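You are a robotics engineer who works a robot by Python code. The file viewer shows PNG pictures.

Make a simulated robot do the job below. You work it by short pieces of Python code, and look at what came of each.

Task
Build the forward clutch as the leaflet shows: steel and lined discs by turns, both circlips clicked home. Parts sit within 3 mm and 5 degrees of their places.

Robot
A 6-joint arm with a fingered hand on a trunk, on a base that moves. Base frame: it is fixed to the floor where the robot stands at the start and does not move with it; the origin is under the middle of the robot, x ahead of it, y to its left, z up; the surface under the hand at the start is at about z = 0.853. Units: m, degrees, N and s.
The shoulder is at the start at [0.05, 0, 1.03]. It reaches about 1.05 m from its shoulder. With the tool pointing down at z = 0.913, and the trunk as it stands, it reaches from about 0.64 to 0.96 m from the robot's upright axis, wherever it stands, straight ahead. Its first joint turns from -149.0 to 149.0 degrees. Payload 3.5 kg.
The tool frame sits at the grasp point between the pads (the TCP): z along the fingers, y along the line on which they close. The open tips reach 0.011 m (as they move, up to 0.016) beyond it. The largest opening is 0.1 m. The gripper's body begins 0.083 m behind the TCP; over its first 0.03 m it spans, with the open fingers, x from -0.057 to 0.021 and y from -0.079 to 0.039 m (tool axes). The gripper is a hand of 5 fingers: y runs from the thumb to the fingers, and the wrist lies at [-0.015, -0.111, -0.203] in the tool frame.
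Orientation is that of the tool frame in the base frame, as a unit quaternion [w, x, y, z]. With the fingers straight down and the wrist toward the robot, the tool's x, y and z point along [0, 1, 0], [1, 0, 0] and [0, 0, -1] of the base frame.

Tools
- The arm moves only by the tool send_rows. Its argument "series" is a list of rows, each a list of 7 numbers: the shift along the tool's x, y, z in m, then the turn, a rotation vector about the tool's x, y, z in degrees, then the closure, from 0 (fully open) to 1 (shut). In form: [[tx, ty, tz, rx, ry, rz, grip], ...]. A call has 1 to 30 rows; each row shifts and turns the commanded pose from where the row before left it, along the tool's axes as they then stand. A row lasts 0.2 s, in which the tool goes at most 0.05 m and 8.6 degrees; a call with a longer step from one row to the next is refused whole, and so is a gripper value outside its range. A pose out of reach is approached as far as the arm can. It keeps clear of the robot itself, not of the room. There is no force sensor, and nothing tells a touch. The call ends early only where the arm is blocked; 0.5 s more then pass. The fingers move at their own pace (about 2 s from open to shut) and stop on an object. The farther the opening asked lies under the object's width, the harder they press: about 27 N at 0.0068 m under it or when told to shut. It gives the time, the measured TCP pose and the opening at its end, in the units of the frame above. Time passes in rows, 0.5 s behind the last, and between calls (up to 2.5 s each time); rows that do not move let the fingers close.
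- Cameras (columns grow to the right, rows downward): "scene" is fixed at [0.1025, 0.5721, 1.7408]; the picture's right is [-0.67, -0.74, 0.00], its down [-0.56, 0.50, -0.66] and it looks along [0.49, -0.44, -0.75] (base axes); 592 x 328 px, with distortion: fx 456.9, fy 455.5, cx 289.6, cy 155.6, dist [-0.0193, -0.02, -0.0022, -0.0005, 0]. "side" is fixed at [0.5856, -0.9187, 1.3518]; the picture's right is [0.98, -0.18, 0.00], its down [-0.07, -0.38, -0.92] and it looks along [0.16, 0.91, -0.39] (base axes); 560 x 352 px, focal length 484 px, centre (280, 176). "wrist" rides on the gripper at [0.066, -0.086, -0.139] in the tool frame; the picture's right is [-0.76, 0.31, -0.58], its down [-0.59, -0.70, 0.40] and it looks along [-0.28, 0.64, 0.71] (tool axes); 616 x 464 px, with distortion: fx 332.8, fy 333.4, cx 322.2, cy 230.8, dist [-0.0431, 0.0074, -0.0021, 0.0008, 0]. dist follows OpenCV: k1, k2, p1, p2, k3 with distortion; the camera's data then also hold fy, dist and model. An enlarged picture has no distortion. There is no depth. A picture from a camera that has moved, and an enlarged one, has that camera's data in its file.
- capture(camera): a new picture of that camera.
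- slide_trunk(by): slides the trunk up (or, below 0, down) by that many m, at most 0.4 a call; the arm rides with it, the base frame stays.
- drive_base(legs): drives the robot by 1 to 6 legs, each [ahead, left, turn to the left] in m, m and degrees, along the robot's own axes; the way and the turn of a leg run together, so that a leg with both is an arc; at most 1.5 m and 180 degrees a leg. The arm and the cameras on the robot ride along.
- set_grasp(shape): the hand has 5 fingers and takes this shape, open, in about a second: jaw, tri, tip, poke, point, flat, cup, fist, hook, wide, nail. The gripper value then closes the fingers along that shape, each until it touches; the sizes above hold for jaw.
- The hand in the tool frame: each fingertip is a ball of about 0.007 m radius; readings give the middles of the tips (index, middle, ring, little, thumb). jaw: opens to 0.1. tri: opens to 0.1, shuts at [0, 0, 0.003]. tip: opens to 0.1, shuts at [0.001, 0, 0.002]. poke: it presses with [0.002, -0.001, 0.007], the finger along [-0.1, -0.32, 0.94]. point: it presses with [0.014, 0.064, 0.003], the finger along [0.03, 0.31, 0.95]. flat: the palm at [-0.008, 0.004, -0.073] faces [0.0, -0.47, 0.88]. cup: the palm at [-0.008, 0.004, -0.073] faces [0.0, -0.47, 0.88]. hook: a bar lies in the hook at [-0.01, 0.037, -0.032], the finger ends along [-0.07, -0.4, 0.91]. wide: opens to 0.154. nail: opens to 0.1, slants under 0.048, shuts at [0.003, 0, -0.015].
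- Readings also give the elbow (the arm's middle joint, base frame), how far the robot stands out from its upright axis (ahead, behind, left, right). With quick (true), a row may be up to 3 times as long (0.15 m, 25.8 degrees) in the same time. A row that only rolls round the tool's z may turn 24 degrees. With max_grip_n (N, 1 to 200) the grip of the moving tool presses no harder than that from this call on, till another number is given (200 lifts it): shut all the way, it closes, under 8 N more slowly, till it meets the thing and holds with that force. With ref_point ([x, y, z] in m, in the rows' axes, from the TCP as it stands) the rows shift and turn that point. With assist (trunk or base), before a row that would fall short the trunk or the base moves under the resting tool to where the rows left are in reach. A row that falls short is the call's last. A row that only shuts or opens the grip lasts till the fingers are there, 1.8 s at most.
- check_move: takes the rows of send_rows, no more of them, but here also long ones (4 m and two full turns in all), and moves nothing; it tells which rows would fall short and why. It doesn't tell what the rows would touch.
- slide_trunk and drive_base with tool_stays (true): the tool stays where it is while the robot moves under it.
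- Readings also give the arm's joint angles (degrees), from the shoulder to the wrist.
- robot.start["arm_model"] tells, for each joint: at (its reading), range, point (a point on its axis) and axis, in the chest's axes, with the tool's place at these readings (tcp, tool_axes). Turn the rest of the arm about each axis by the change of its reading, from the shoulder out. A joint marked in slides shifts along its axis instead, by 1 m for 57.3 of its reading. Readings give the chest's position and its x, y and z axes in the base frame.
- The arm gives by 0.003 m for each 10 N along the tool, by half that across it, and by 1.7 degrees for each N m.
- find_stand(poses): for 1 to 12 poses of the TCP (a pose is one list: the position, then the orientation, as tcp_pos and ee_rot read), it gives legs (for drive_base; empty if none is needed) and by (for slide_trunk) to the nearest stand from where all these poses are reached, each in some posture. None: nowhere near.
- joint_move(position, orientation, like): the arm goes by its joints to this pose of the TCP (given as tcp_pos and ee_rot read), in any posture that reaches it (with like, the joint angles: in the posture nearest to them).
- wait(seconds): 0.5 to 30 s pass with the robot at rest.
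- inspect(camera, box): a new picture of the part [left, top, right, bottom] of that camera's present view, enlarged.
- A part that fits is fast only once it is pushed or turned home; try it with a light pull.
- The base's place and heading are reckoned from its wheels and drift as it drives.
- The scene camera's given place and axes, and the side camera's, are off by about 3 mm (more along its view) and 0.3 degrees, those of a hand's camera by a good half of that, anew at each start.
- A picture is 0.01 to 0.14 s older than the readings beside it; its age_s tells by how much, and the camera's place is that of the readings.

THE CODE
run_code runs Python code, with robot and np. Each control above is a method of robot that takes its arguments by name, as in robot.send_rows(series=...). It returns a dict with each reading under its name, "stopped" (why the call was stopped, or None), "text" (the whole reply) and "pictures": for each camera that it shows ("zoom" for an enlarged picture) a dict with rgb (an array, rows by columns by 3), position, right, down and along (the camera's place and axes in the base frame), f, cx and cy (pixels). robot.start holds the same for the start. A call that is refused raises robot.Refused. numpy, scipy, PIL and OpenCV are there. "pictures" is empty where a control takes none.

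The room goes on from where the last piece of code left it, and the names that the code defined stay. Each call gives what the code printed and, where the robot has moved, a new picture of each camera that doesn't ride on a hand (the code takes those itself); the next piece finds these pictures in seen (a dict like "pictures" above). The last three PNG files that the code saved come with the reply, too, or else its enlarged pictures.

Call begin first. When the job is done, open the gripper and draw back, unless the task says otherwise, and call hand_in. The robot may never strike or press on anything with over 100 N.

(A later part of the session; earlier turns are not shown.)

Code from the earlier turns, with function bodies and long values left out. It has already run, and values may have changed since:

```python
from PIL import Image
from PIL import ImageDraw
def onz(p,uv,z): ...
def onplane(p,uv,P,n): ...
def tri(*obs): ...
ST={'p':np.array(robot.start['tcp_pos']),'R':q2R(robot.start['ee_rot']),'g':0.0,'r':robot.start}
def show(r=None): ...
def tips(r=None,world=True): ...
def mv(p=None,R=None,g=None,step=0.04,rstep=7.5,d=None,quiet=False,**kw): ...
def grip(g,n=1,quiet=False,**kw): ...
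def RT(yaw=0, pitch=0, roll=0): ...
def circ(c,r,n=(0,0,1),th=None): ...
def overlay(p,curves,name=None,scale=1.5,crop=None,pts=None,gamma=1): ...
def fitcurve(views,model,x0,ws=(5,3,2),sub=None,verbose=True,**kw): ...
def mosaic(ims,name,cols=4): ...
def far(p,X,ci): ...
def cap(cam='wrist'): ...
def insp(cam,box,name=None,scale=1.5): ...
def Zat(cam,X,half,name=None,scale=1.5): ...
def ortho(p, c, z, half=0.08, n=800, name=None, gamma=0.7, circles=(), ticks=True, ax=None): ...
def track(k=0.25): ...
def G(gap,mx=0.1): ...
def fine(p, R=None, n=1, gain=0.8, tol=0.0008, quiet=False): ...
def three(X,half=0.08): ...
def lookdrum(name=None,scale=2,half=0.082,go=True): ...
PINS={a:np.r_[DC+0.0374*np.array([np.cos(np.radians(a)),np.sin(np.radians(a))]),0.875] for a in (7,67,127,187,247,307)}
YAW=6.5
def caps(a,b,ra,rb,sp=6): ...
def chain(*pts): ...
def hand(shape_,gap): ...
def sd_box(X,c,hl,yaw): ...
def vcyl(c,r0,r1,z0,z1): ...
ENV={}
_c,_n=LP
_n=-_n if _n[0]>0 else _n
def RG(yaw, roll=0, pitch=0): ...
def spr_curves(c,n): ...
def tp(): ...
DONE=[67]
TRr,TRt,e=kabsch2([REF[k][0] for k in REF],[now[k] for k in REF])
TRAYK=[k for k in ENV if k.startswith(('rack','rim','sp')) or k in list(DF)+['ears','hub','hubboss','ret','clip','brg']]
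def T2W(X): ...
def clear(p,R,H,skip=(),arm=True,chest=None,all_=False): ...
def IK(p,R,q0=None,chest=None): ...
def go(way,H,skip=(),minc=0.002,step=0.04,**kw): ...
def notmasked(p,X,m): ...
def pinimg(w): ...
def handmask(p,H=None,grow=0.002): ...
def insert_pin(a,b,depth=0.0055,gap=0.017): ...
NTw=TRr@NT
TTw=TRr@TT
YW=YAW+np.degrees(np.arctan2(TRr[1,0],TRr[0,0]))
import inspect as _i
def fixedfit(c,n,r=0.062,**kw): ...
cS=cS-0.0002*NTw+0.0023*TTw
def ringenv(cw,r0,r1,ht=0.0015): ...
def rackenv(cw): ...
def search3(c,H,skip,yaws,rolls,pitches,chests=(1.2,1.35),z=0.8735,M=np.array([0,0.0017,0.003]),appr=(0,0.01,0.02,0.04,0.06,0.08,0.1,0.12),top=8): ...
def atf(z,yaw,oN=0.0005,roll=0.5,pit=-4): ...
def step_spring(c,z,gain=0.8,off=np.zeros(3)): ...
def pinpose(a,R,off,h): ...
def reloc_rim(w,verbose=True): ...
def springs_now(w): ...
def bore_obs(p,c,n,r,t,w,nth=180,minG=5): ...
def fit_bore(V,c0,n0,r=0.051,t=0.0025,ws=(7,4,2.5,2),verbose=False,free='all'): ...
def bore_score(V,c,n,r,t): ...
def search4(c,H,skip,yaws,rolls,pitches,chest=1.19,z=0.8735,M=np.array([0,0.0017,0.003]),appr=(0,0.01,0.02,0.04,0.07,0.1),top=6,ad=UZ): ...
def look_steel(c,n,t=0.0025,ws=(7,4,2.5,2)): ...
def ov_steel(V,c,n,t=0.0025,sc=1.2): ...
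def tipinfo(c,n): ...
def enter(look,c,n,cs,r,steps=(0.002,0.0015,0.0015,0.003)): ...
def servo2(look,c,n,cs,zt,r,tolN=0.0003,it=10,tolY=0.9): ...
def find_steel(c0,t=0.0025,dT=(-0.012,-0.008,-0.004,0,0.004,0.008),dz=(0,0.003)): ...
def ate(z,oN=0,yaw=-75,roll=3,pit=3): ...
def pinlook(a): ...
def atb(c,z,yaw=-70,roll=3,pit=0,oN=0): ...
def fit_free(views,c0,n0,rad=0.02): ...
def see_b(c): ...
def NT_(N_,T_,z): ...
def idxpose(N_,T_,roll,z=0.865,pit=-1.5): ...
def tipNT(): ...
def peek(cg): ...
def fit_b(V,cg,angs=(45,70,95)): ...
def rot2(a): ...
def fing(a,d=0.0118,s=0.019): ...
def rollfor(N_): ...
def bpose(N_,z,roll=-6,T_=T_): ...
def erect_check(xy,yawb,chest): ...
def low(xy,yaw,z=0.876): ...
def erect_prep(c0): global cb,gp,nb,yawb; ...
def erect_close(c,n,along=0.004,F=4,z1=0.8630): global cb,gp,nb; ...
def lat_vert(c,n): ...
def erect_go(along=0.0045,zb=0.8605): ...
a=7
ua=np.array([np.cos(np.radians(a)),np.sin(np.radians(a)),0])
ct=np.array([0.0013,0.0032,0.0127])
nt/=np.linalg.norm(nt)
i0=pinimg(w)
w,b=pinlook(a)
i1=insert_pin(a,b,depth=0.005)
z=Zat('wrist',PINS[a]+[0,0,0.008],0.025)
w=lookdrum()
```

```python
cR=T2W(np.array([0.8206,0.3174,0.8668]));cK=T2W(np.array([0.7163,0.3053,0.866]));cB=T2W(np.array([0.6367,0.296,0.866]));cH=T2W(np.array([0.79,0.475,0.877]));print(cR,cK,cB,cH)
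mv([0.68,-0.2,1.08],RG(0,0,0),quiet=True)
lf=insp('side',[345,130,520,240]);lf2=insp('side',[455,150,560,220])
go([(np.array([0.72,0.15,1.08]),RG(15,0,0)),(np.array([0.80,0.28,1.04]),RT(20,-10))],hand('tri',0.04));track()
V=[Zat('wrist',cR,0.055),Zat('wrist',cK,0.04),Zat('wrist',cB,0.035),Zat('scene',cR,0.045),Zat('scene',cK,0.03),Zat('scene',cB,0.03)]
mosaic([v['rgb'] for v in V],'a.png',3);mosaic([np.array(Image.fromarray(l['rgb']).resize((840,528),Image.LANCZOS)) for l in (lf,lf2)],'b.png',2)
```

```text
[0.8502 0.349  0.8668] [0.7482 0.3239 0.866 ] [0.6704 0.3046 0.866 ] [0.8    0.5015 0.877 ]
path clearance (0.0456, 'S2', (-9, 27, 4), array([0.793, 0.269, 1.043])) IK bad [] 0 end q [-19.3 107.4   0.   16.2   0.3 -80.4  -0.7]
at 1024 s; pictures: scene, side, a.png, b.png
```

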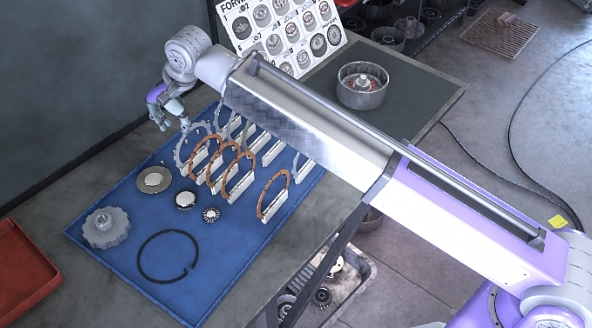

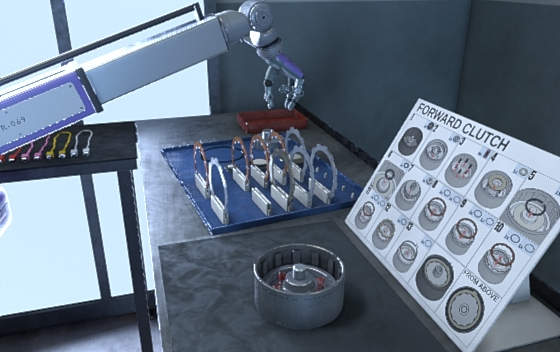

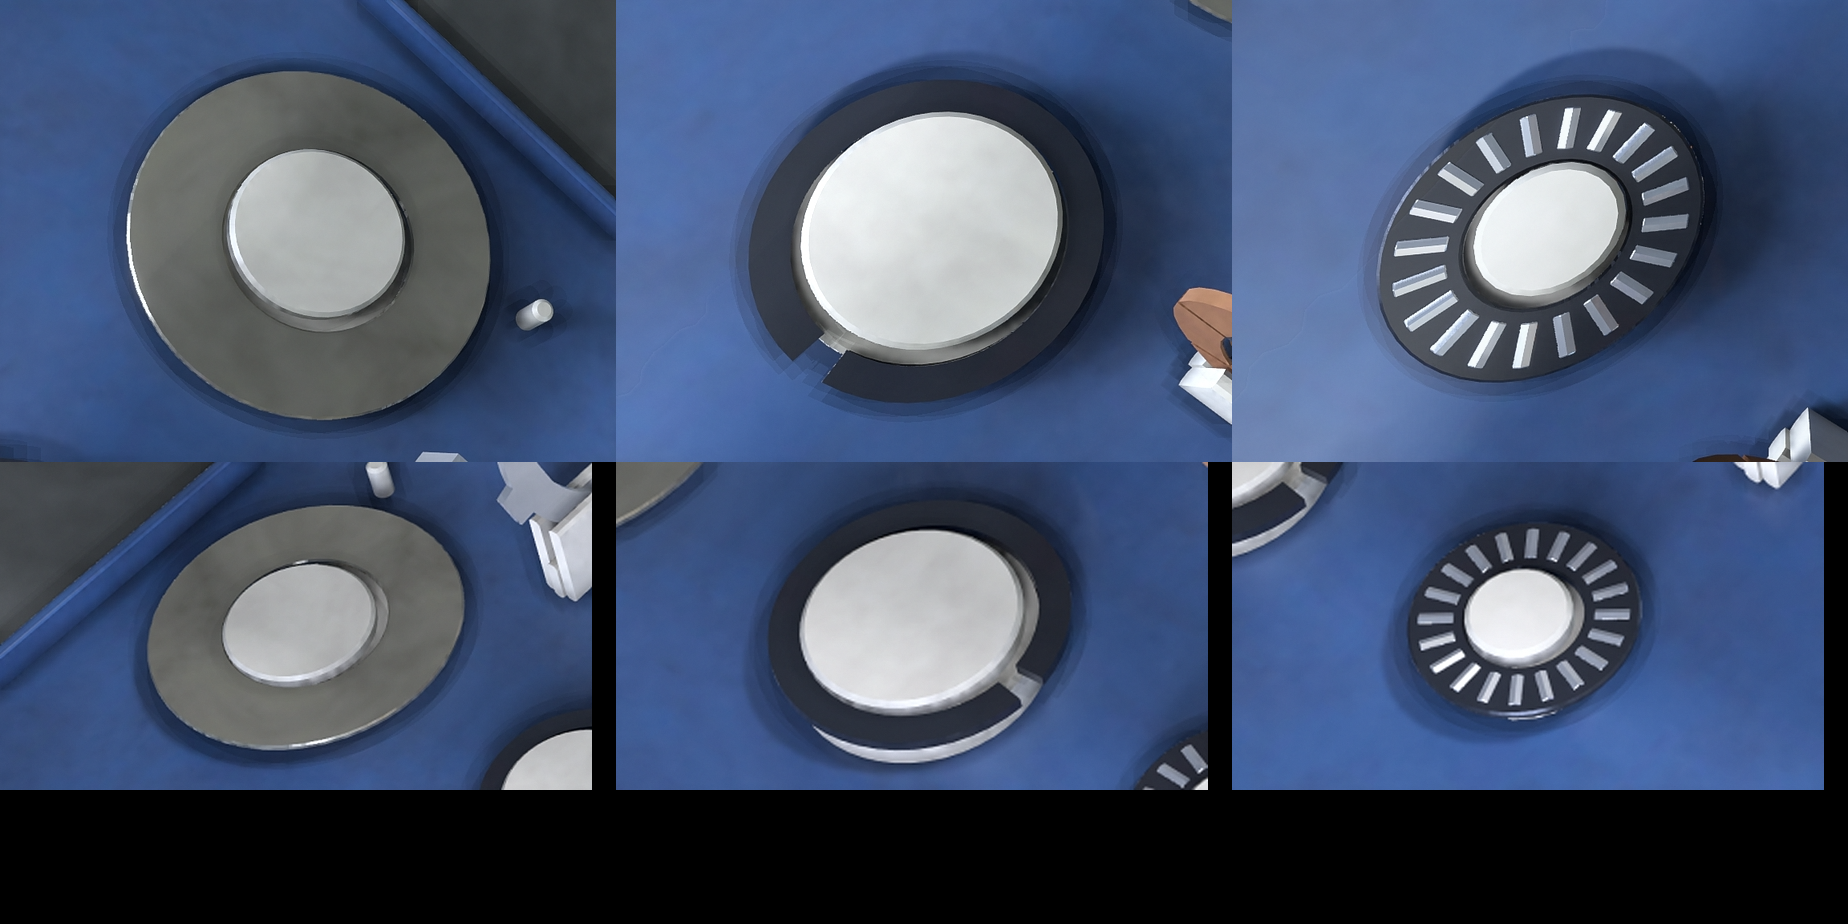

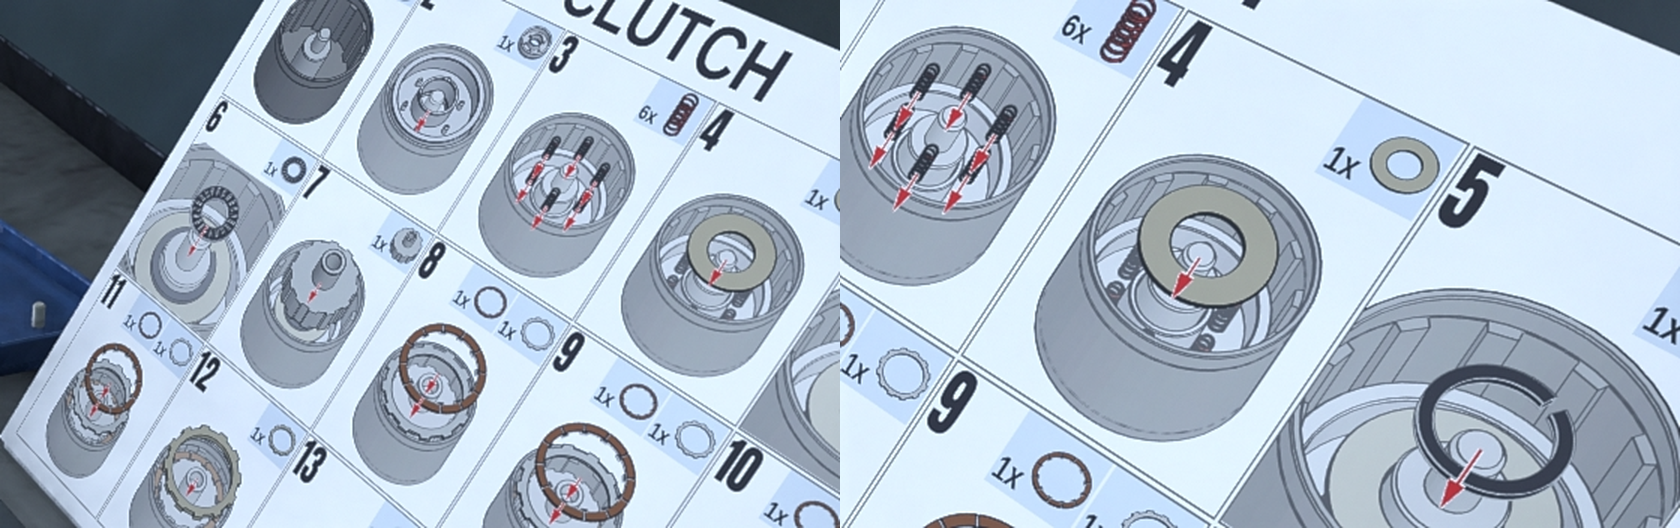

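```python
def fit_flat(V,c0,r0,ws=(8,5,3,2),sub=far,fixr=False,fixz=False,verbose=True):
    def un(x):
        return np.array([x[0],x[1],c0[2] if fixz else x[2]]),(r0 if fixr else x[3])
    x=fitcurve(V,lambda x:[circ(*un(x))],np.r_[c0,r0],ws=ws,sub=sub,verbose=False);c,r=un(x)
    if verbose: print('centre',c.round(4),'r',round(r,4))
    return c,r
allp=lambda p,X,ci:np.ones(len(X),bool)
cR,rR=fit_flat([V[0],V[3]],cR,0.0432,sub=allp);fit_flat([V[0],V[3]],cR,0.0228,sub=allp,ws=(4,3,2))
cK,rK=fit_flat([V[1],V[4]],cK,0.0285,sub=allp);fit_flat([V[1],V[4]],cK,0.0225,sub=allp,ws=(4,3,2))
cB,rB=fit_flat([V[2],V[5]],cB,0.021,sub=allp);fit_flat([V[2],V[5]],cB,0.011,sub=allp,ws=(4,3,2))
S=[Zat('side',cR,0.03),Zat('side',cK,0.022),Zat('side',cB,0.022)]
ims=[overlay(v,[circ(c_,r_),circ(c_-[0,0,0.002],r_),circ(np.r_[c_[:2],0.855],r_)],scale=1.3) for v,c_,r_ in zip(S,(cR,cK,cB),(rR,rK,rB))]
ims+=[overlay(v,[circ(c_,r_),circ(c_,ri)],scale=1.) for v,c_,r_,ri in zip(V[:3],(cR,cK,cB),(rR,rK,rB),(0.0228,0.0225,0.011))]
mosaic(ims,'a.png',3)
```

```text
centre [0.851  0.3466 0.8658] r 0.0436
centre [0.8504 0.3468 0.8671] r 0.0227
centre [0.7484 0.3222 0.8651] r 0.0287
centre [0.7482 0.3224 0.8674] r 0.0222
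centre [0.6703 0.3037 0.8676] r 0.0212
centre [0.6704 0.3039 0.867 ] r 0.0109
at 1024 s; pictures: none, as the robot has not moved
```

```python
mosaic(ims[:3],'a.png',2);mosaic(ims[3:],'b.png',2)
```

```text
at 1024 s; pictures: a.png, b.png
```

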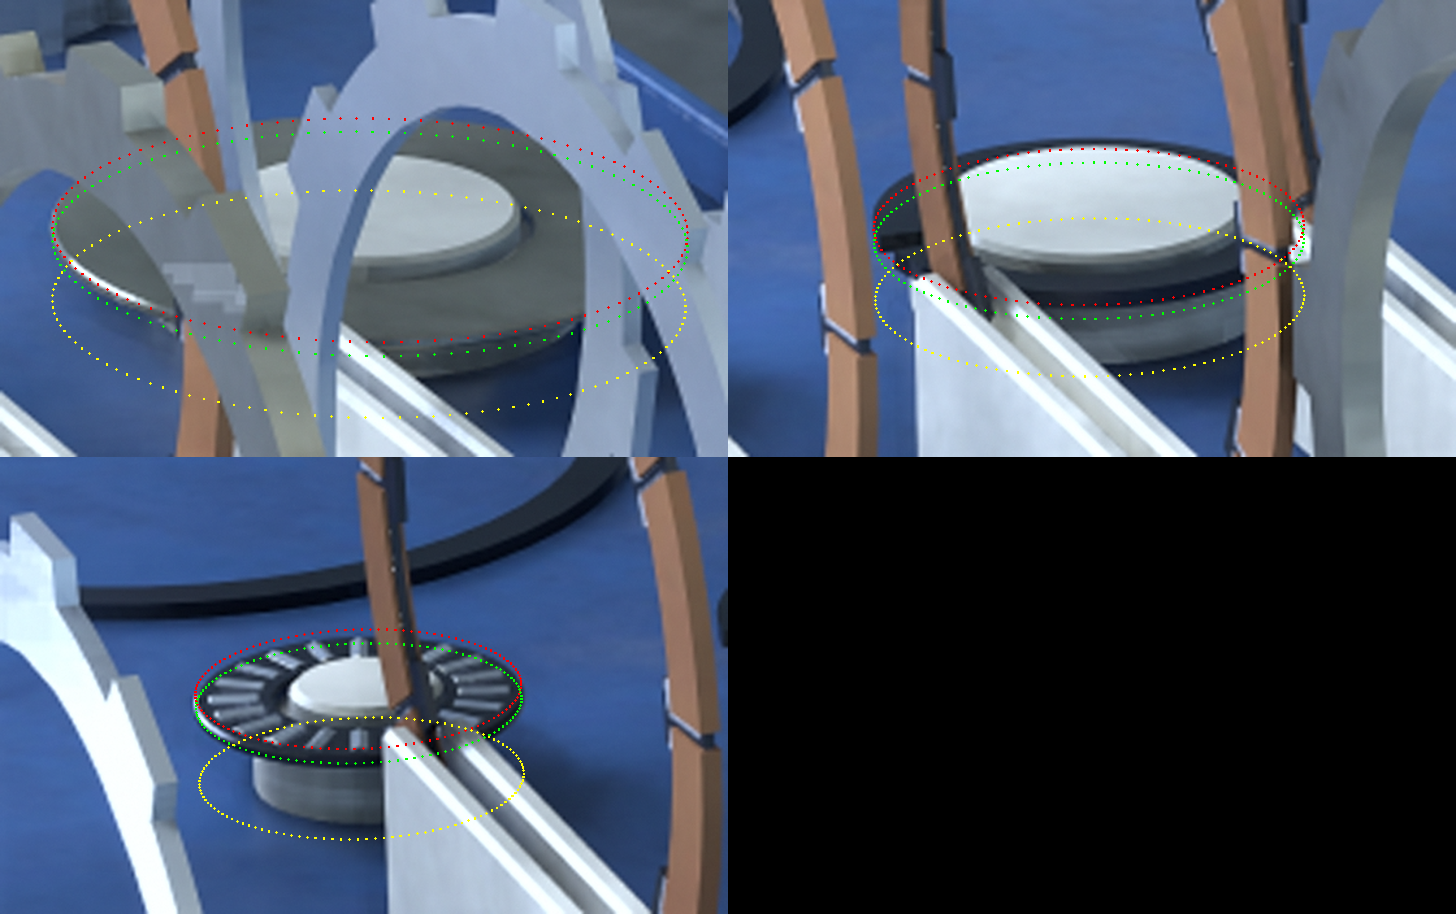

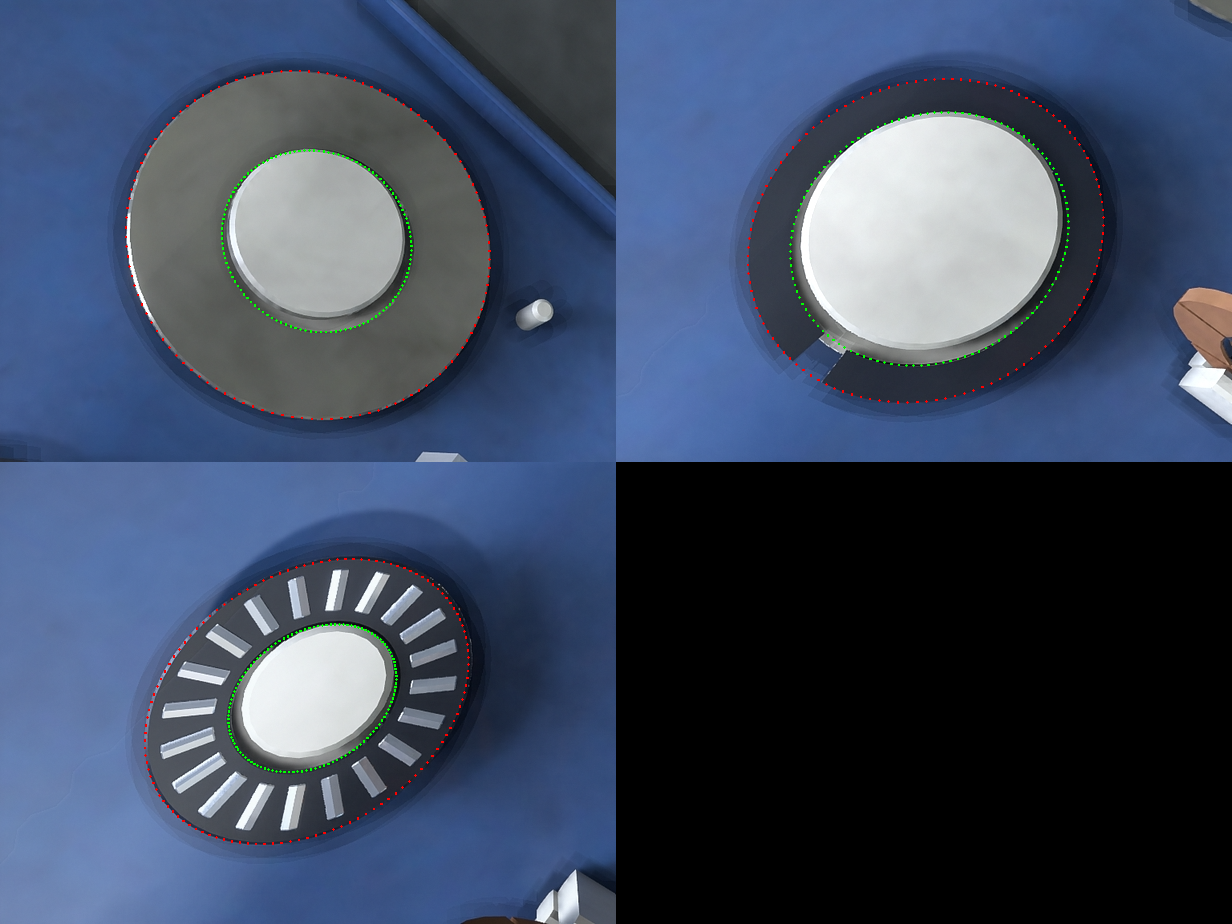

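```python
go([(np.array([0.74,0.1,1.09]),RG(5,0,0)),(np.array([0.70,-0.28,1.06]),RG(-10,0,0))],hand('tri',0.04));track()
def grid_view(gap):
    grip(G(gap),3,quiet=True);T=np.array(ST['r']['fingertips']);print(gap,np.round(T*1000,1).tolist())
    v=Zat('side',ST['mp']+[0,0,0.04],0.075)
    im=ortho(v,ST['mp'][:2]+0,ST['mp'][2]+0.04,half=0.09,n=720,ticks=False,gamma=0.8,ax=(ST['mR'][:,1],-ST['mR'][:,2]))
    im=Image.fromarray(im);d=ImageDraw.Draw(im)
    for y in range(-80,81,10):
        for z in range(-120,21,10):
            u,v_=359.5+y*4,359.5+(z+40)*4;d.ellipse([u-1,v_-1,u+1,v_+1],fill='yellow' if y%50==0 or z%50==0 else 'red')
    for t in T[[0,1,4]]: u,v_=359.5+t[1]*4000,359.5+(t[2]+0.04)*4000;d.ellipse([u-28,v_-28,u+28,v_+28],outline='lime')
    return np.array(im)
mosaic([grid_view(0.087),grid_view(0.057),grid_view(0.098),grid_view(0.04)],'a.png',2)
```

```text
path clearance (0.0448, 'S2', (-9, 27, 4), array([0.795, 0.265, 1.044])) IK bad [] 0 end q [ 27.2 111.    0.    9.6  10.6 -75.5 -16.5]
0.087 [[9.1, 50.6, 2.0], [-10.0, 51.4, 3.6], [-24.5, -17.0, -40.2], [-32.5, -15.3, -49.2], [0.6, -51.3, 3.5]]
0.057 [[8.3, 36.3, 3.8], [-9.8, 36.2, 3.8], [-23.8, -16.6, -41.2], [-32.5, -15.3, -49.2], [0.5, -36.3, 2.6]]
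0.098 [[8.9, 55.3, -0.4], [-8.2, 56.5, 4.7], [-23.8, -16.6, -41.2], [-32.5, -15.3, -49.2], [-0.2, -57.0, 3.1]]
0.04 [[8.1, 26.9, 4.7], [-9.5, 26.7, 3.9], [-23.8, -16.6, -41.2], [-34.1, -15.9, -49.0], [-0.3, -28.5, 3.6]]
at 1042 s; pictures: scene, side, a.png
```

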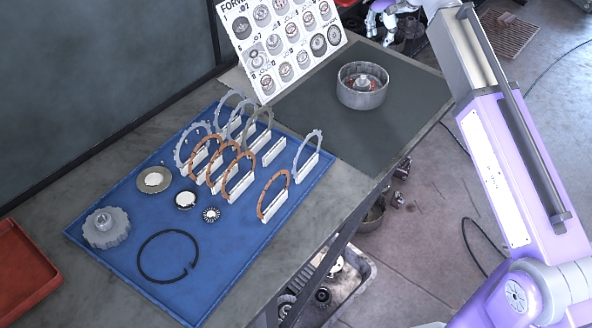

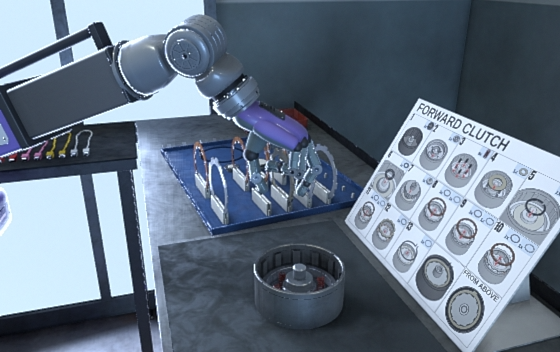

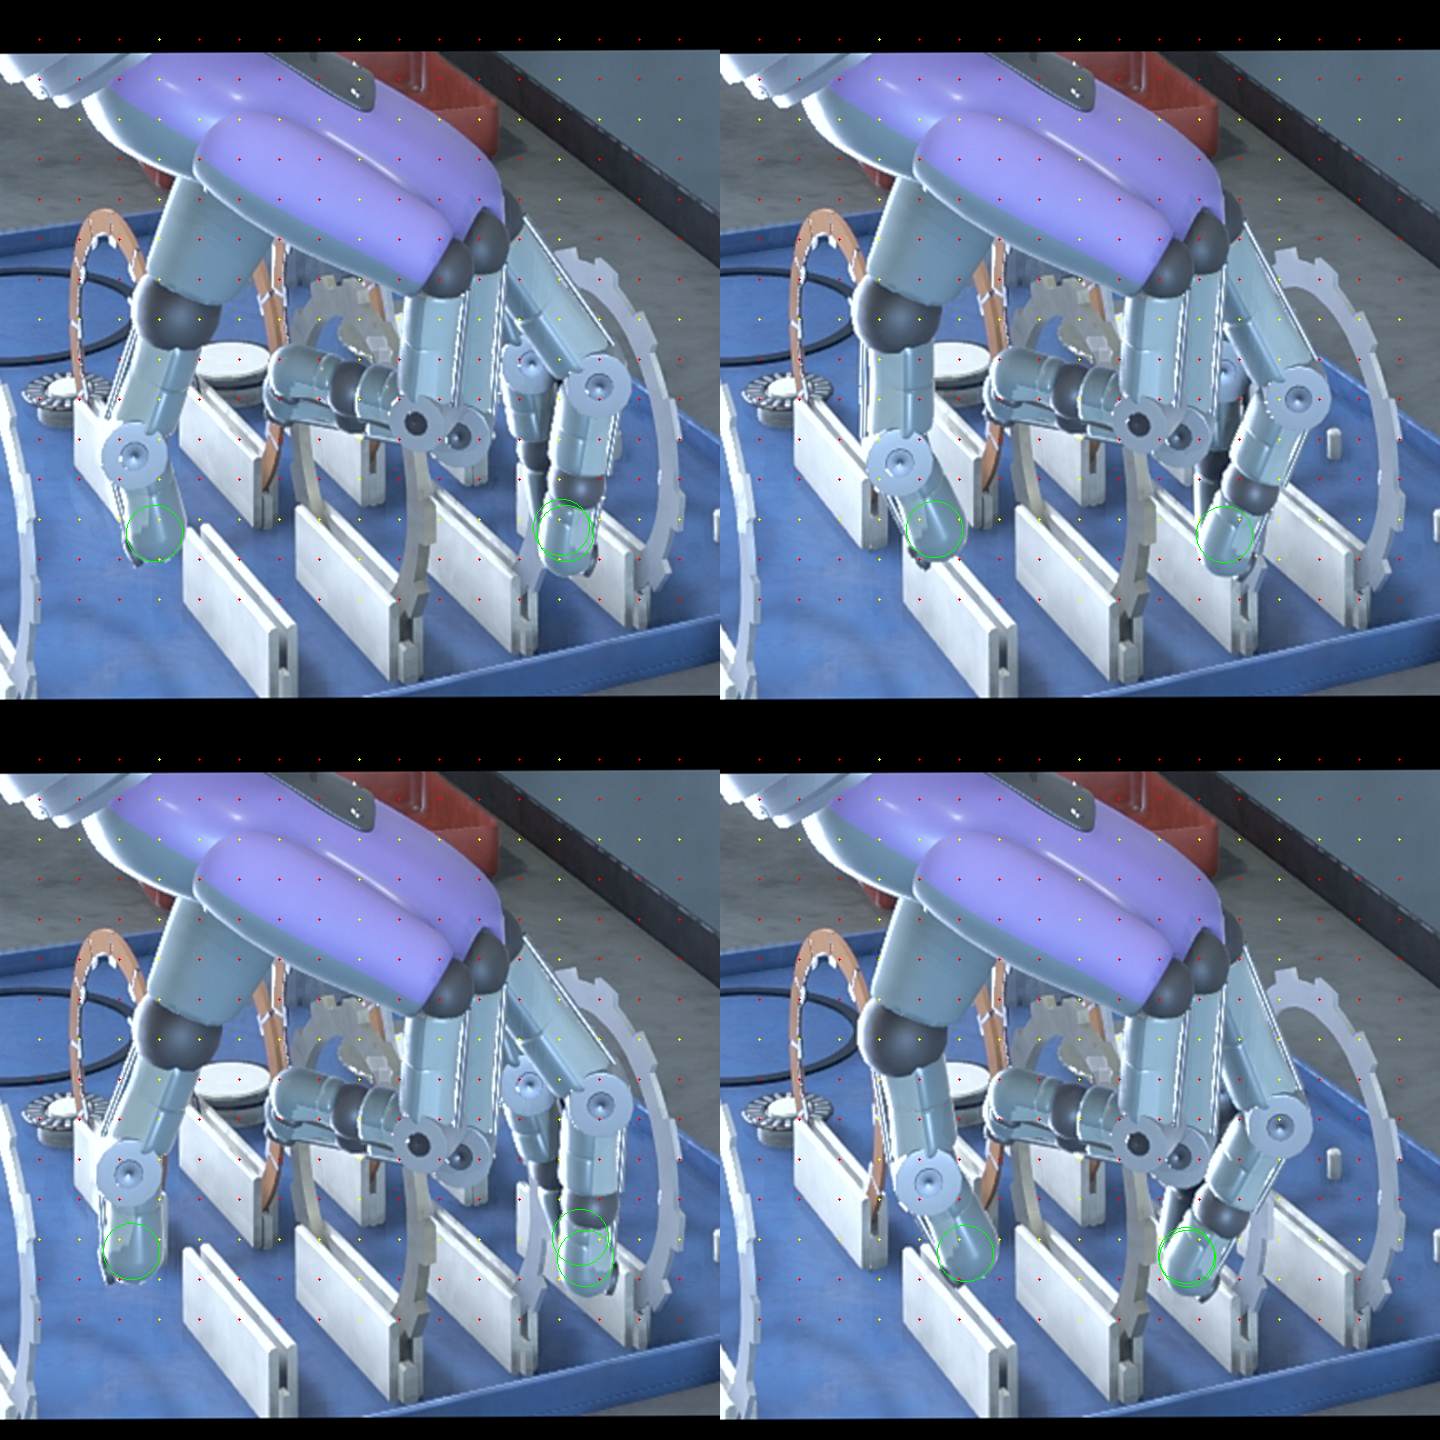

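```python
def relS(X): return np.round([(X-cS)@NTw*1000,(X-cS)@TTw*1000,X[2]*1000],1)
peg,e_=tri((V[0],np.array([541.,308.])),(V[3],np.array([377.,2.])));print('peg',relS(peg),e_)
sc=Zat('scene',cR+0.0*TTw-0.04*TTw,0.07)
im=ortho(sc,cR[:2],0.8677,half=0.09,n=720,ticks=False,gamma=0.8,ax=(-TTw,NTw));im2=ortho(V[0],cR[:2],0.8677,half=0.09,n=720,ticks=False,gamma=0.8,ax=(-TTw,NTw))
def gridon(im,half):
    im=Image.fromarray(im);d=ImageDraw.Draw(im);k=719/(2*half*1000)
    for a_ in range(-80,81,10):
        for b_ in range(-80,81,10): u,v_=359.5+a_*k,359.5-b_*k;d.ellipse([u-1,v_-1,u+1,v_+1],fill='yellow' if a_%50==0 or b_%50==0 else 'red')
    return np.array(im)
mosaic([gridon(im,0.09),gridon(im2,0.09)],'a.png',2);print(relS(cR),relS(cK),relS(cB))
```

```text
peg [169.7  43.3 867.4] [0.0003, 0.0003]
[144.9  96.2 865.8] [ 39.5  96.8 865.1] [-40.8  97.4 867.6]
at 1042 s; pictures: a.png
```

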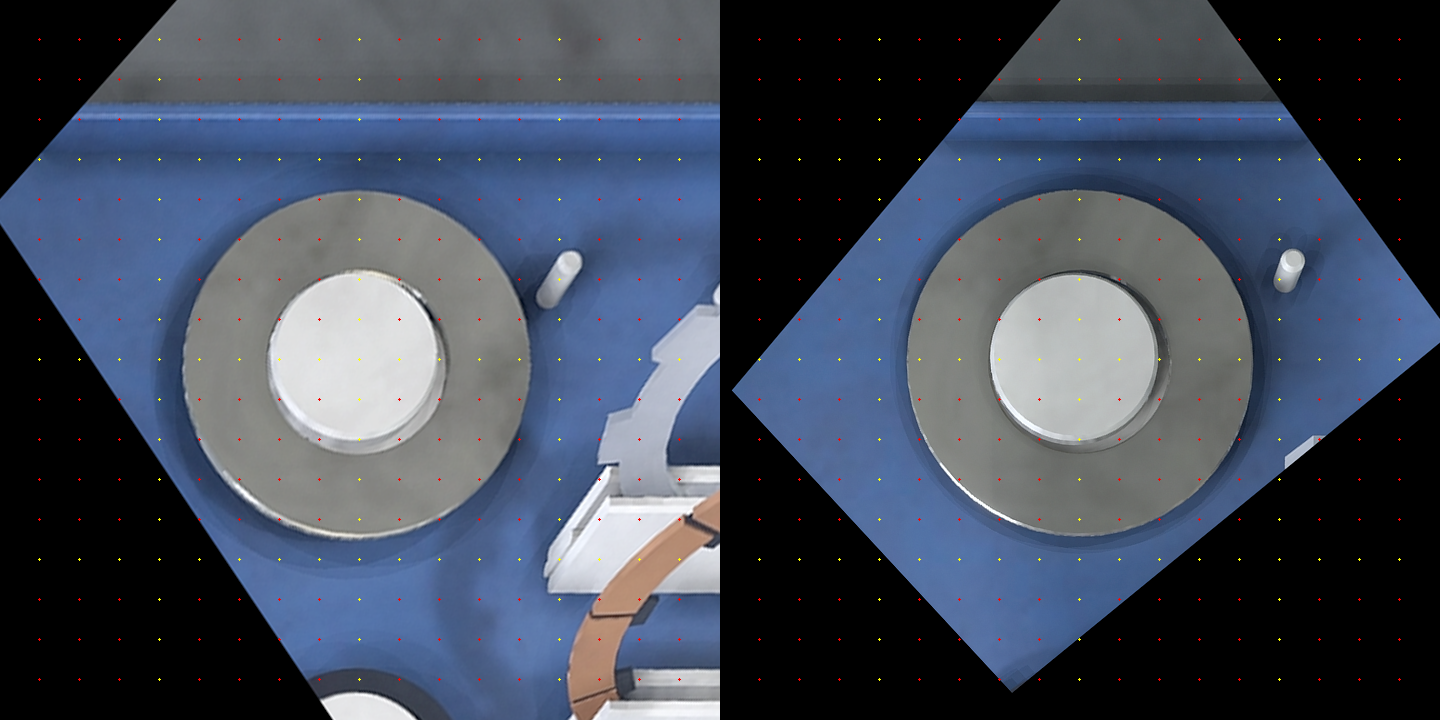

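```python
def hand_w(gap):
    g=gap*1000;h_=g/2+7;xs=[12,40,57,87,98];I=lambda v:float(np.interp(g,xs,v));S=[]
    for x0_,x1_,y0 in ((-49,-34,18),(-32,-24,25),(-11,-12,30),(10,2,28)):
        S.append(caps((x0_,y0,-84),(x1_,-30,-110),10.5,14,9));S.append(caps((x1_,-30,-110),((x1_-15)/2,-52,-120),14,18,9))
    S.append(chain((0,-h_,3.5,7.3),(0,-I([24,38,45,56.5,58]),-16,8.6),(0,-I([37,44,45,45,45.5]),-51,11.5),(3,-30,-80,15),(3,-28,-92,15)))
    S.append(np.array([[-15,-64,-142,36],[-15,-85,-168,34],[-15,-111,-203,46],[66,-88,-146,18]]));S.append(caps((15,-70,-135),(55,-85,-142),8,8))
    S.append(chain((-23,-16,-41,7),(-27,0,-39,7.5),(-31,24,-37,8.8),(-32,25,-80,8.5)));S.append(chain((-33,-16,-50,6.5),(-48,14,-47,8.5),(-49,18,-80,8)))
    S.append(chain((8.5,h_,3,7.3),(9,I([15,29,37,46,49]),-11,7),(10,I([20,33,37,43,43]),-36,8.8),(10,28,-80,9)))
    S.append(chain((-9,h_,4,7.3),(-9,I([21,34,42,53,57]),-9,7),(-10,I([38,49,54,59,59]),-34,8.6),(-11,30,-80,9)))
    return np.vstack(S)/1000
def tenv(f):  # world-frame distance function, stored for the present tray pose
    r_,t_=TRr.copy(),TRt.copy();return lambda X:f(X@r_.T+t_)
ENV['rimB']=tenv(lambda X:sd_box(X,np.r_[cR[:2],0.8614]+0.0625*NTw,np.array([0.002,0.3,0.0063]),YW if abs(YAW)>1 else np.radians(YW)))
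ENV['peg']=tenv(vcyl(peg,0,0.003,0.855,0.868));TRAYK.append('peg')
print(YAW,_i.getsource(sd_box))
MIDw=np.array([0,0,0.0032]);Rr=RG(-23,-2.5,0);H95=hand_w(0.096)
pr=np.r_[cR[:2],0.8648]-Rr@MIDw
print(clear(pr,Rr,H95,skip=('ret','table'),all_=True),IK(pr,Rr))
grip(G(0.096),3,quiet=True)
go([(np.array([0.76,0.1,1.08]),RG(-15,0,0)),(pr+[0,0,0.2],Rr),(pr+[0,0,0.03],Rr)],H95,skip=('ret',));track();fine(pr+[0,0,0.03],Rr,n=1,gain=0.6)
Vv=[Zat('wrist',cR,0.075),Zat('scene',cR,0.06),Zat('side',cR,0.05)]
mosaic([overlay(v,[circ(cR,rR)],scale=1,pts=tips()[[0,1,4]]) for v in Vv],'a.png',2)
```

```text
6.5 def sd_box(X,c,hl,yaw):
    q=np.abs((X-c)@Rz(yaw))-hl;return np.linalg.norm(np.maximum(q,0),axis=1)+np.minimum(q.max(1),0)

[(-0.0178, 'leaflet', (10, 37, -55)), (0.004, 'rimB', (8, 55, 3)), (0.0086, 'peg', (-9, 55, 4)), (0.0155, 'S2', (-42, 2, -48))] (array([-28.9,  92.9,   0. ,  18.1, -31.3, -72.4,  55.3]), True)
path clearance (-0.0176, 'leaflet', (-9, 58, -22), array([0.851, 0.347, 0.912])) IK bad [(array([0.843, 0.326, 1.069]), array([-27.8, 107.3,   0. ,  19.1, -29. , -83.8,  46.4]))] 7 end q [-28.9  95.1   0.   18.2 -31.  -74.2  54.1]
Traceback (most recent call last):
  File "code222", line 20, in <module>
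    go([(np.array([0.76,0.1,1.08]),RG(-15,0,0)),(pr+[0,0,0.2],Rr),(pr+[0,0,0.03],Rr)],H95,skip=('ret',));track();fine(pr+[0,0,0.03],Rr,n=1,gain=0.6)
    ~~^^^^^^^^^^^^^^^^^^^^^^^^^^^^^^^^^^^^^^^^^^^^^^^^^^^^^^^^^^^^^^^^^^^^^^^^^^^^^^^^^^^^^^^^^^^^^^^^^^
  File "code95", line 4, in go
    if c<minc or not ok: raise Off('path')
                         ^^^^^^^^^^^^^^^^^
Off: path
at 1043 s; pictures: scene, side
```

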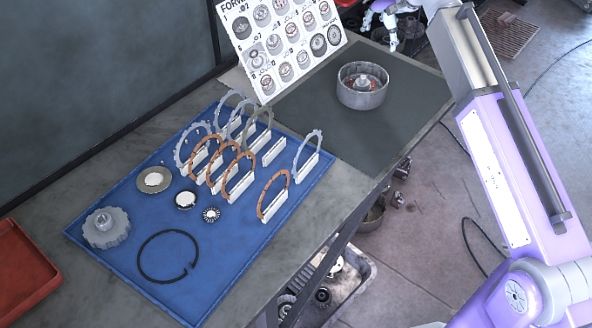

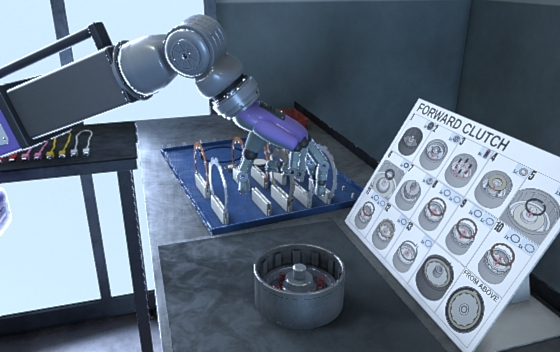

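```python
_lf=ENV['leaflet'];ENV['leaflet']=lambda X:np.maximum(_lf(X),X[:,1]-0.02)
print('wall foot',onz(cap('scene'),np.array([130.,138.]),0.855))
RET_UP=np.array([0.825,0.335,1.035])
go([(np.array([0.76,0.1,1.07]),RG(-15,0,0)),(RET_UP,Rr),(pr+[0,0,0.11],Rr),(pr+[0,0,0.03],Rr)],H95,skip=('ret',));track();fine(pr+[0,0,0.03],Rr,n=1,gain=0.6)
Vv=[Zat('wrist',cR,0.075),Zat('scene',cR,0.06),Zat('side',cR,0.05)]
mosaic([overlay(v,[circ(cR,rR)],scale=1,pts=tips()[[0,1,4]]) for v in Vv],'a.png',2)
```

```text
wall foot [1.0295 0.3167 0.855 ]
path clearance (0.0172, 'S2', (-42, 2, -48), array([0.851, 0.347, 0.898])) IK bad [] 0 end q [-28.9  95.1   0.   18.2 -31.  -74.2  54.1]
fine err mm [0.7 1.2 1.5] rot [-0.07  0.2   0.02]
at 1052 s; pictures: scene, side, a.png
```

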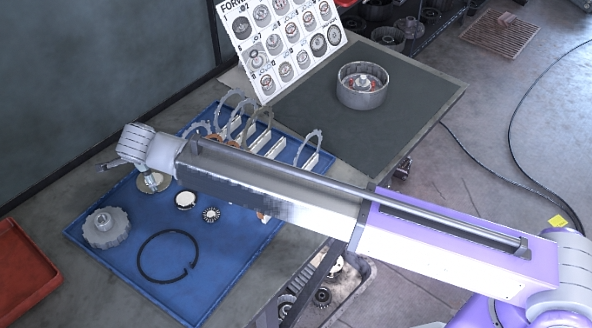

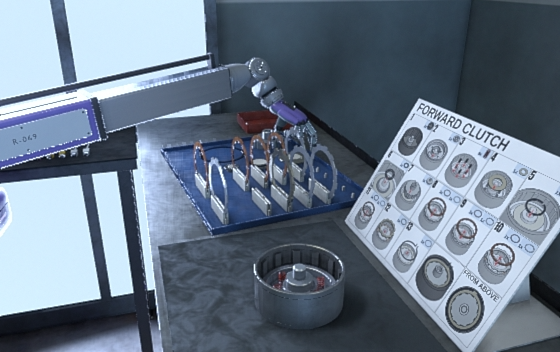

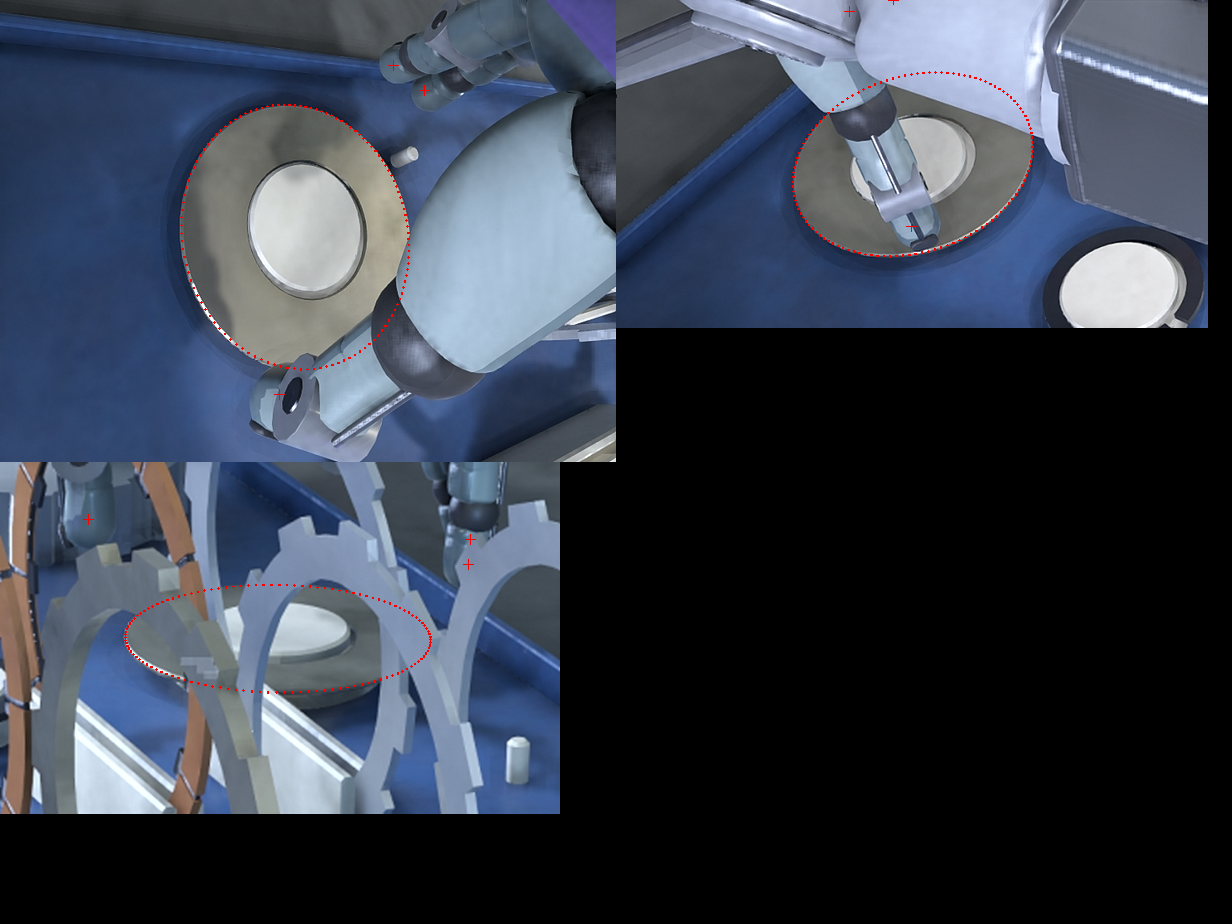

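```python
sc,sd=cap('scene'),cap('side')
BL,e1=tri((sc,np.array([262.,105.])),(sd,np.array([346.,222.])));BR,e2=tri((sc,np.array([347.,41.])),(sd,np.array([464.,350.])));TL=onplane(sd,np.array([418.,98.]),_c,_n);print(BL,e1,BR,e2,TL)
def mkleaf(BL,BR,TL):
    a_=BR-BL;La=np.linalg.norm(a_);a_=a_/La;b_=TL-BL;b_=b_-a_*(a_@b_);Lb=np.linalg.norm(b_);b_=b_/Lb;n_=np.cross(a_,b_);c_=BL+a_*La/2+b_*Lb/2
    def f(X):
        d=X-c_;q=np.c_[np.abs(d@a_)-La/2-0.005,np.abs(d@b_)-Lb/2-0.005,np.abs(d@n_)-0.006];return np.linalg.norm(np.maximum(q,0),axis=1)+np.minimum(q.max(1),0)
    return f
ENV['leaflet']=mkleaf(BL,BR,np.ravel(TL))
def rel_flat(c,r,half=0.07,M=None,sub=None):
    w=Zat('wrist',c,half);hm=handmask(w)
    x=fitcurve([w],lambda x:[circ([x[0],x[1],c[2]],r)],c[:2],ws=(9,5,3,2),sub=sub or (lambda p,X,ci:notmasked(p,X,hm)),verbose=False)
    m=w['tcp']+w['Rt']@(MIDw if M is None else M);e=np.r_[x,c[2]]-m;T=tips(world=False)[[0,1,4]]@w['Rt'].T+w['tcp']
    print('centre-pinch mm',np.round(e[:2]*1000,1),'pinch z',m[2].round(4),'tips z',T[:,2].round(4));return e,m,w,np.r_[x,c[2]]
def descend_flat(c,r,zt,steps,half=0.07,tol=0.0008):
    for z in steps:
        e,m,w,cc=rel_flat(c,r,half);mv(d=np.r_[e[:2]*0.8,z-m[2]],step=0.005,quiet=True)
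    for i in range(5):
        e,m,w,cc=rel_flat(c,r,half)
        if np.linalg.norm(e[:2])<tol*1.5 and abs(m[2]-zt)<tol: break
        mv(d=np.r_[e[:2]*0.6,(zt-m[2])*0.7],quiet=True)
    return w,cc
w,cc=descend_flat(cR,rR,0.8647,(0.878,0.8655));show()
mosaic([overlay(w,[circ(cc,rR)],scale=1.2,pts=tips()[[0,1,4]]),overlay(Zat('side',cR,0.04),[circ(cR,rR)],scale=1.2,pts=tips()[[0,1,4]])],'a.png',2)
```

```text
[ 0.89   -0.0324  0.8549] [0.0004, 0.0004] [ 0.9365 -0.4402  0.8625] [0.0, 0.0] [ 1.0353 -0.0076  1.1163]
centre-pinch mm [-0.6 -1.5] pinch z 0.8963 tips z [0.8977 0.8959 0.8971]
centre-pinch mm [1.1 2.1] pinch z 0.8771 tips z [0.8784 0.8766 0.878 ]
centre-pinch mm [0.2 1.2] pinch z 0.8649 tips z [0.8661 0.8644 0.8658]
t 1053.6 tcp [0.8496 0.3448 0.8684] err mm [-1.9 -2.4  0.3] rot err [0.  0.4 0.1] gap 0.0961 J [-28.8, 93.1, 0.0, 18.0, -31.0, -72.5, 54.9] stopped None
at 1054 s; pictures: scene, side, a.png
```

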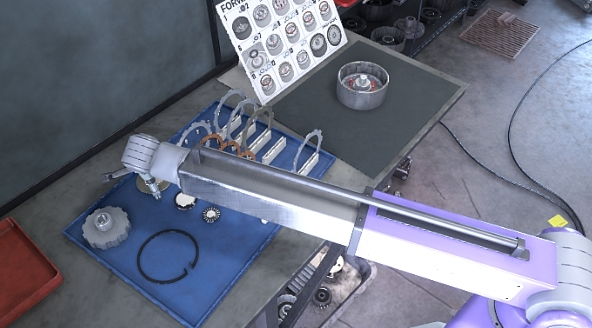

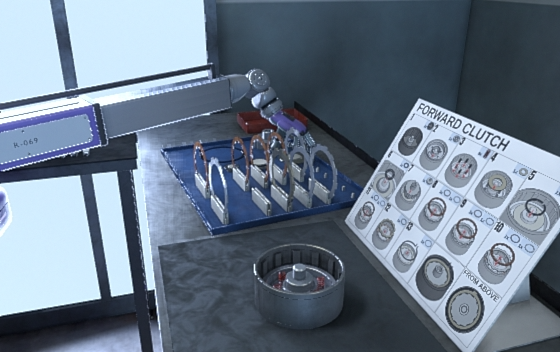

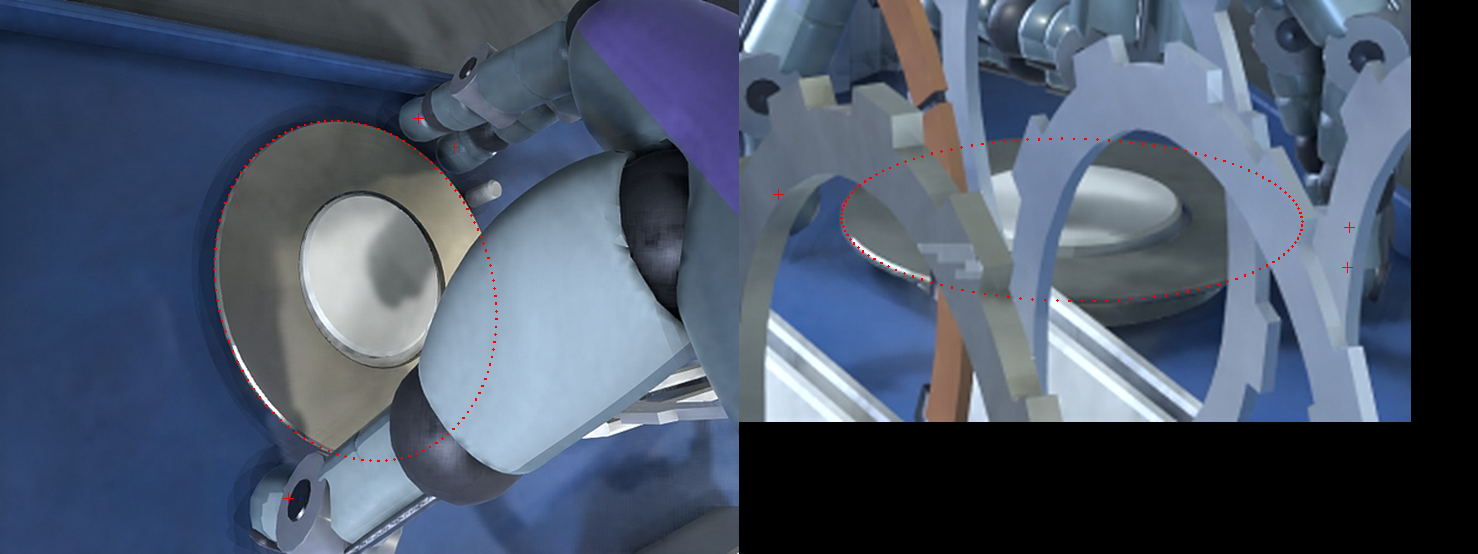

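```python
import inspect as _i
import linecache
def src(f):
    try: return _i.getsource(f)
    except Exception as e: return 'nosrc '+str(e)
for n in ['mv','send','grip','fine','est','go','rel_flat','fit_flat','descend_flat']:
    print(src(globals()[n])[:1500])
print(cR,cK,cB,cH)
print(np.round(tips(),4))
three(cR,0.07)
```

```text
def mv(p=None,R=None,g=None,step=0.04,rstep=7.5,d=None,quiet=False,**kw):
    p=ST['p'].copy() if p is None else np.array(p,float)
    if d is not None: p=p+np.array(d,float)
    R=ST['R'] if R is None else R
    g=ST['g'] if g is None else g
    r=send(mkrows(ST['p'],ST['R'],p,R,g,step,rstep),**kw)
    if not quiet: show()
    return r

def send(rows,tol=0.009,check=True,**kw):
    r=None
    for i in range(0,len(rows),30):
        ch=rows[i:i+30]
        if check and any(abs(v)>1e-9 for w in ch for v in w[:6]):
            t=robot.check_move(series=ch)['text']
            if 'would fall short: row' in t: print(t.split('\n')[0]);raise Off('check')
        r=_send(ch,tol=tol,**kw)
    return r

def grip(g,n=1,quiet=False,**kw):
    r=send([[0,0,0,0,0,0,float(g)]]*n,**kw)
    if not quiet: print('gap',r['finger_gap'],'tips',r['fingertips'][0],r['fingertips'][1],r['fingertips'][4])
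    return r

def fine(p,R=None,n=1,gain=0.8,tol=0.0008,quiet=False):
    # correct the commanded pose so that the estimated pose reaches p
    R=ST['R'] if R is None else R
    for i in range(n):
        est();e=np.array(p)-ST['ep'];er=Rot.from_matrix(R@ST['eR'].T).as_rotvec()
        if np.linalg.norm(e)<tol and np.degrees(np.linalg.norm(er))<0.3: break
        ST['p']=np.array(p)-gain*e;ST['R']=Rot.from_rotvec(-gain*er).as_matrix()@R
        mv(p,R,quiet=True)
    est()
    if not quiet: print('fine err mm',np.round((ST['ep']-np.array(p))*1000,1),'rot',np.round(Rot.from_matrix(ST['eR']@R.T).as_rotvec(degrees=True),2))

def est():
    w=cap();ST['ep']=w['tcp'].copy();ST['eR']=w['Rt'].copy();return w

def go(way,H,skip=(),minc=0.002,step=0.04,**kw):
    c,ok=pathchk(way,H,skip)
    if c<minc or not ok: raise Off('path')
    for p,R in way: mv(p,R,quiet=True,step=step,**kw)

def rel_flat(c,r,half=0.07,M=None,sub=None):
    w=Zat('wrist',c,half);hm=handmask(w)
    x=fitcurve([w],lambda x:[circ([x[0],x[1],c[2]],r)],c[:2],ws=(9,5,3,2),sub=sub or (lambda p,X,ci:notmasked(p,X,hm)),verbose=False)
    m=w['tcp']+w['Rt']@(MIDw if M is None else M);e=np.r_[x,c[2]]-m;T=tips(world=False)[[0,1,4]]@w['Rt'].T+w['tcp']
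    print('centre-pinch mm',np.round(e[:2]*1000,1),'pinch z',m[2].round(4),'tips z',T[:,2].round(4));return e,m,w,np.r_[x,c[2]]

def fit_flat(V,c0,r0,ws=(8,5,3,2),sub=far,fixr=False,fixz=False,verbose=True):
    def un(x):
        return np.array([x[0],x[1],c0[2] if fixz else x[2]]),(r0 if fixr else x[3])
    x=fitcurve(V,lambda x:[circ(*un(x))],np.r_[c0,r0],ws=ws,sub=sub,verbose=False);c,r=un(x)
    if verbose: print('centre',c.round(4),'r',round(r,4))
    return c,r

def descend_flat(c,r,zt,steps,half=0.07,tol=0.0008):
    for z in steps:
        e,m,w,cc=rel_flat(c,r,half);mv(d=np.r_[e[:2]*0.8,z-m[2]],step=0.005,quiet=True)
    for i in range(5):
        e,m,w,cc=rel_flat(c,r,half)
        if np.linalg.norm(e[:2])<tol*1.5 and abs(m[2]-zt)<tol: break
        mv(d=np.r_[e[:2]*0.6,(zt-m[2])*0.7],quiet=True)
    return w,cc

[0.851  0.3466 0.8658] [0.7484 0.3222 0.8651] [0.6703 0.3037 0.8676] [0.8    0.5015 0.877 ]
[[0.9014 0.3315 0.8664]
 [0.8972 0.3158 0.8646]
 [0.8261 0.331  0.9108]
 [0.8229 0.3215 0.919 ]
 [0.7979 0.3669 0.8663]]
at 1054 s; pictures: 2197_zoom.png, 2198_zoom.png, 2199_zoom.png
```

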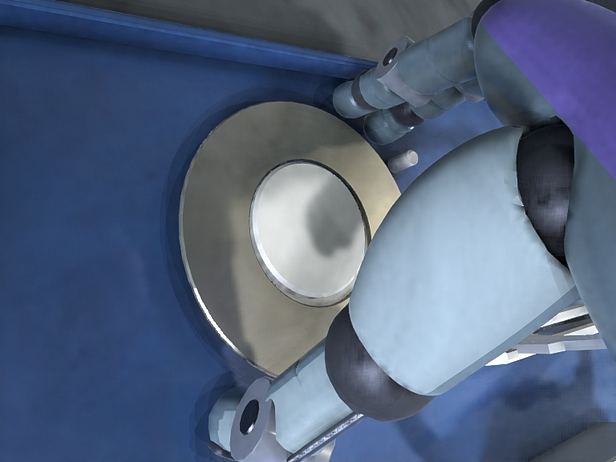

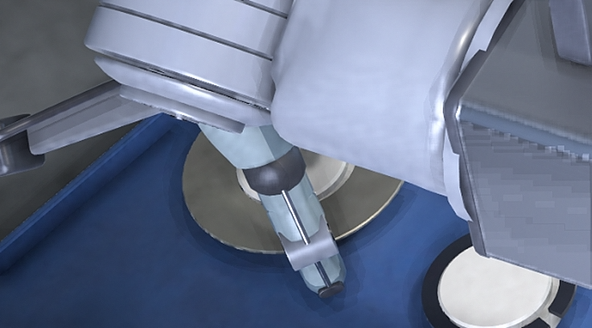

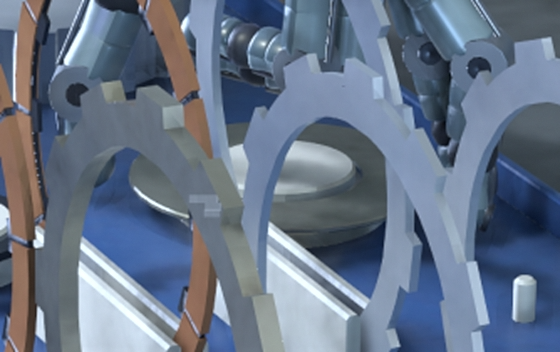

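```python
mv(d=[0,0,-0.0009],quiet=True)
grip(G(0.091),2,max_grip_n=12)
grip(G(0.075),4,max_grip_n=12)
print(np.round(tips(),4))
e,m,w,cc=rel_flat(cR,0.0435)
overlay(w,[circ(cc,0.0435),circ(cc,0.0227)],'o.png',scale=1.5)
```

```text
gap 0.0901 tips [0.0093, 0.0523, 0.001] [-0.0084, 0.052, 0.0038] [0.0002, -0.0528, 0.0033]
gap 0.0768 tips [0.0085, 0.0451, 0.0026] [-0.0089, 0.0459, 0.0039] [0.0, -0.0492, 0.003]
[[0.8946 0.3351 0.8651]
 [0.8885 0.3187 0.8646]
 [0.8235 0.3342 0.9221]
 [0.8225 0.325  0.9302]
 [0.8045 0.3641 0.8652]]
centre-pinch mm [-0.6  2.3] pinch z 0.8647 tips z [0.8648 0.8643 0.865 ]
at 1057 s; pictures: scene, side, o.png
```

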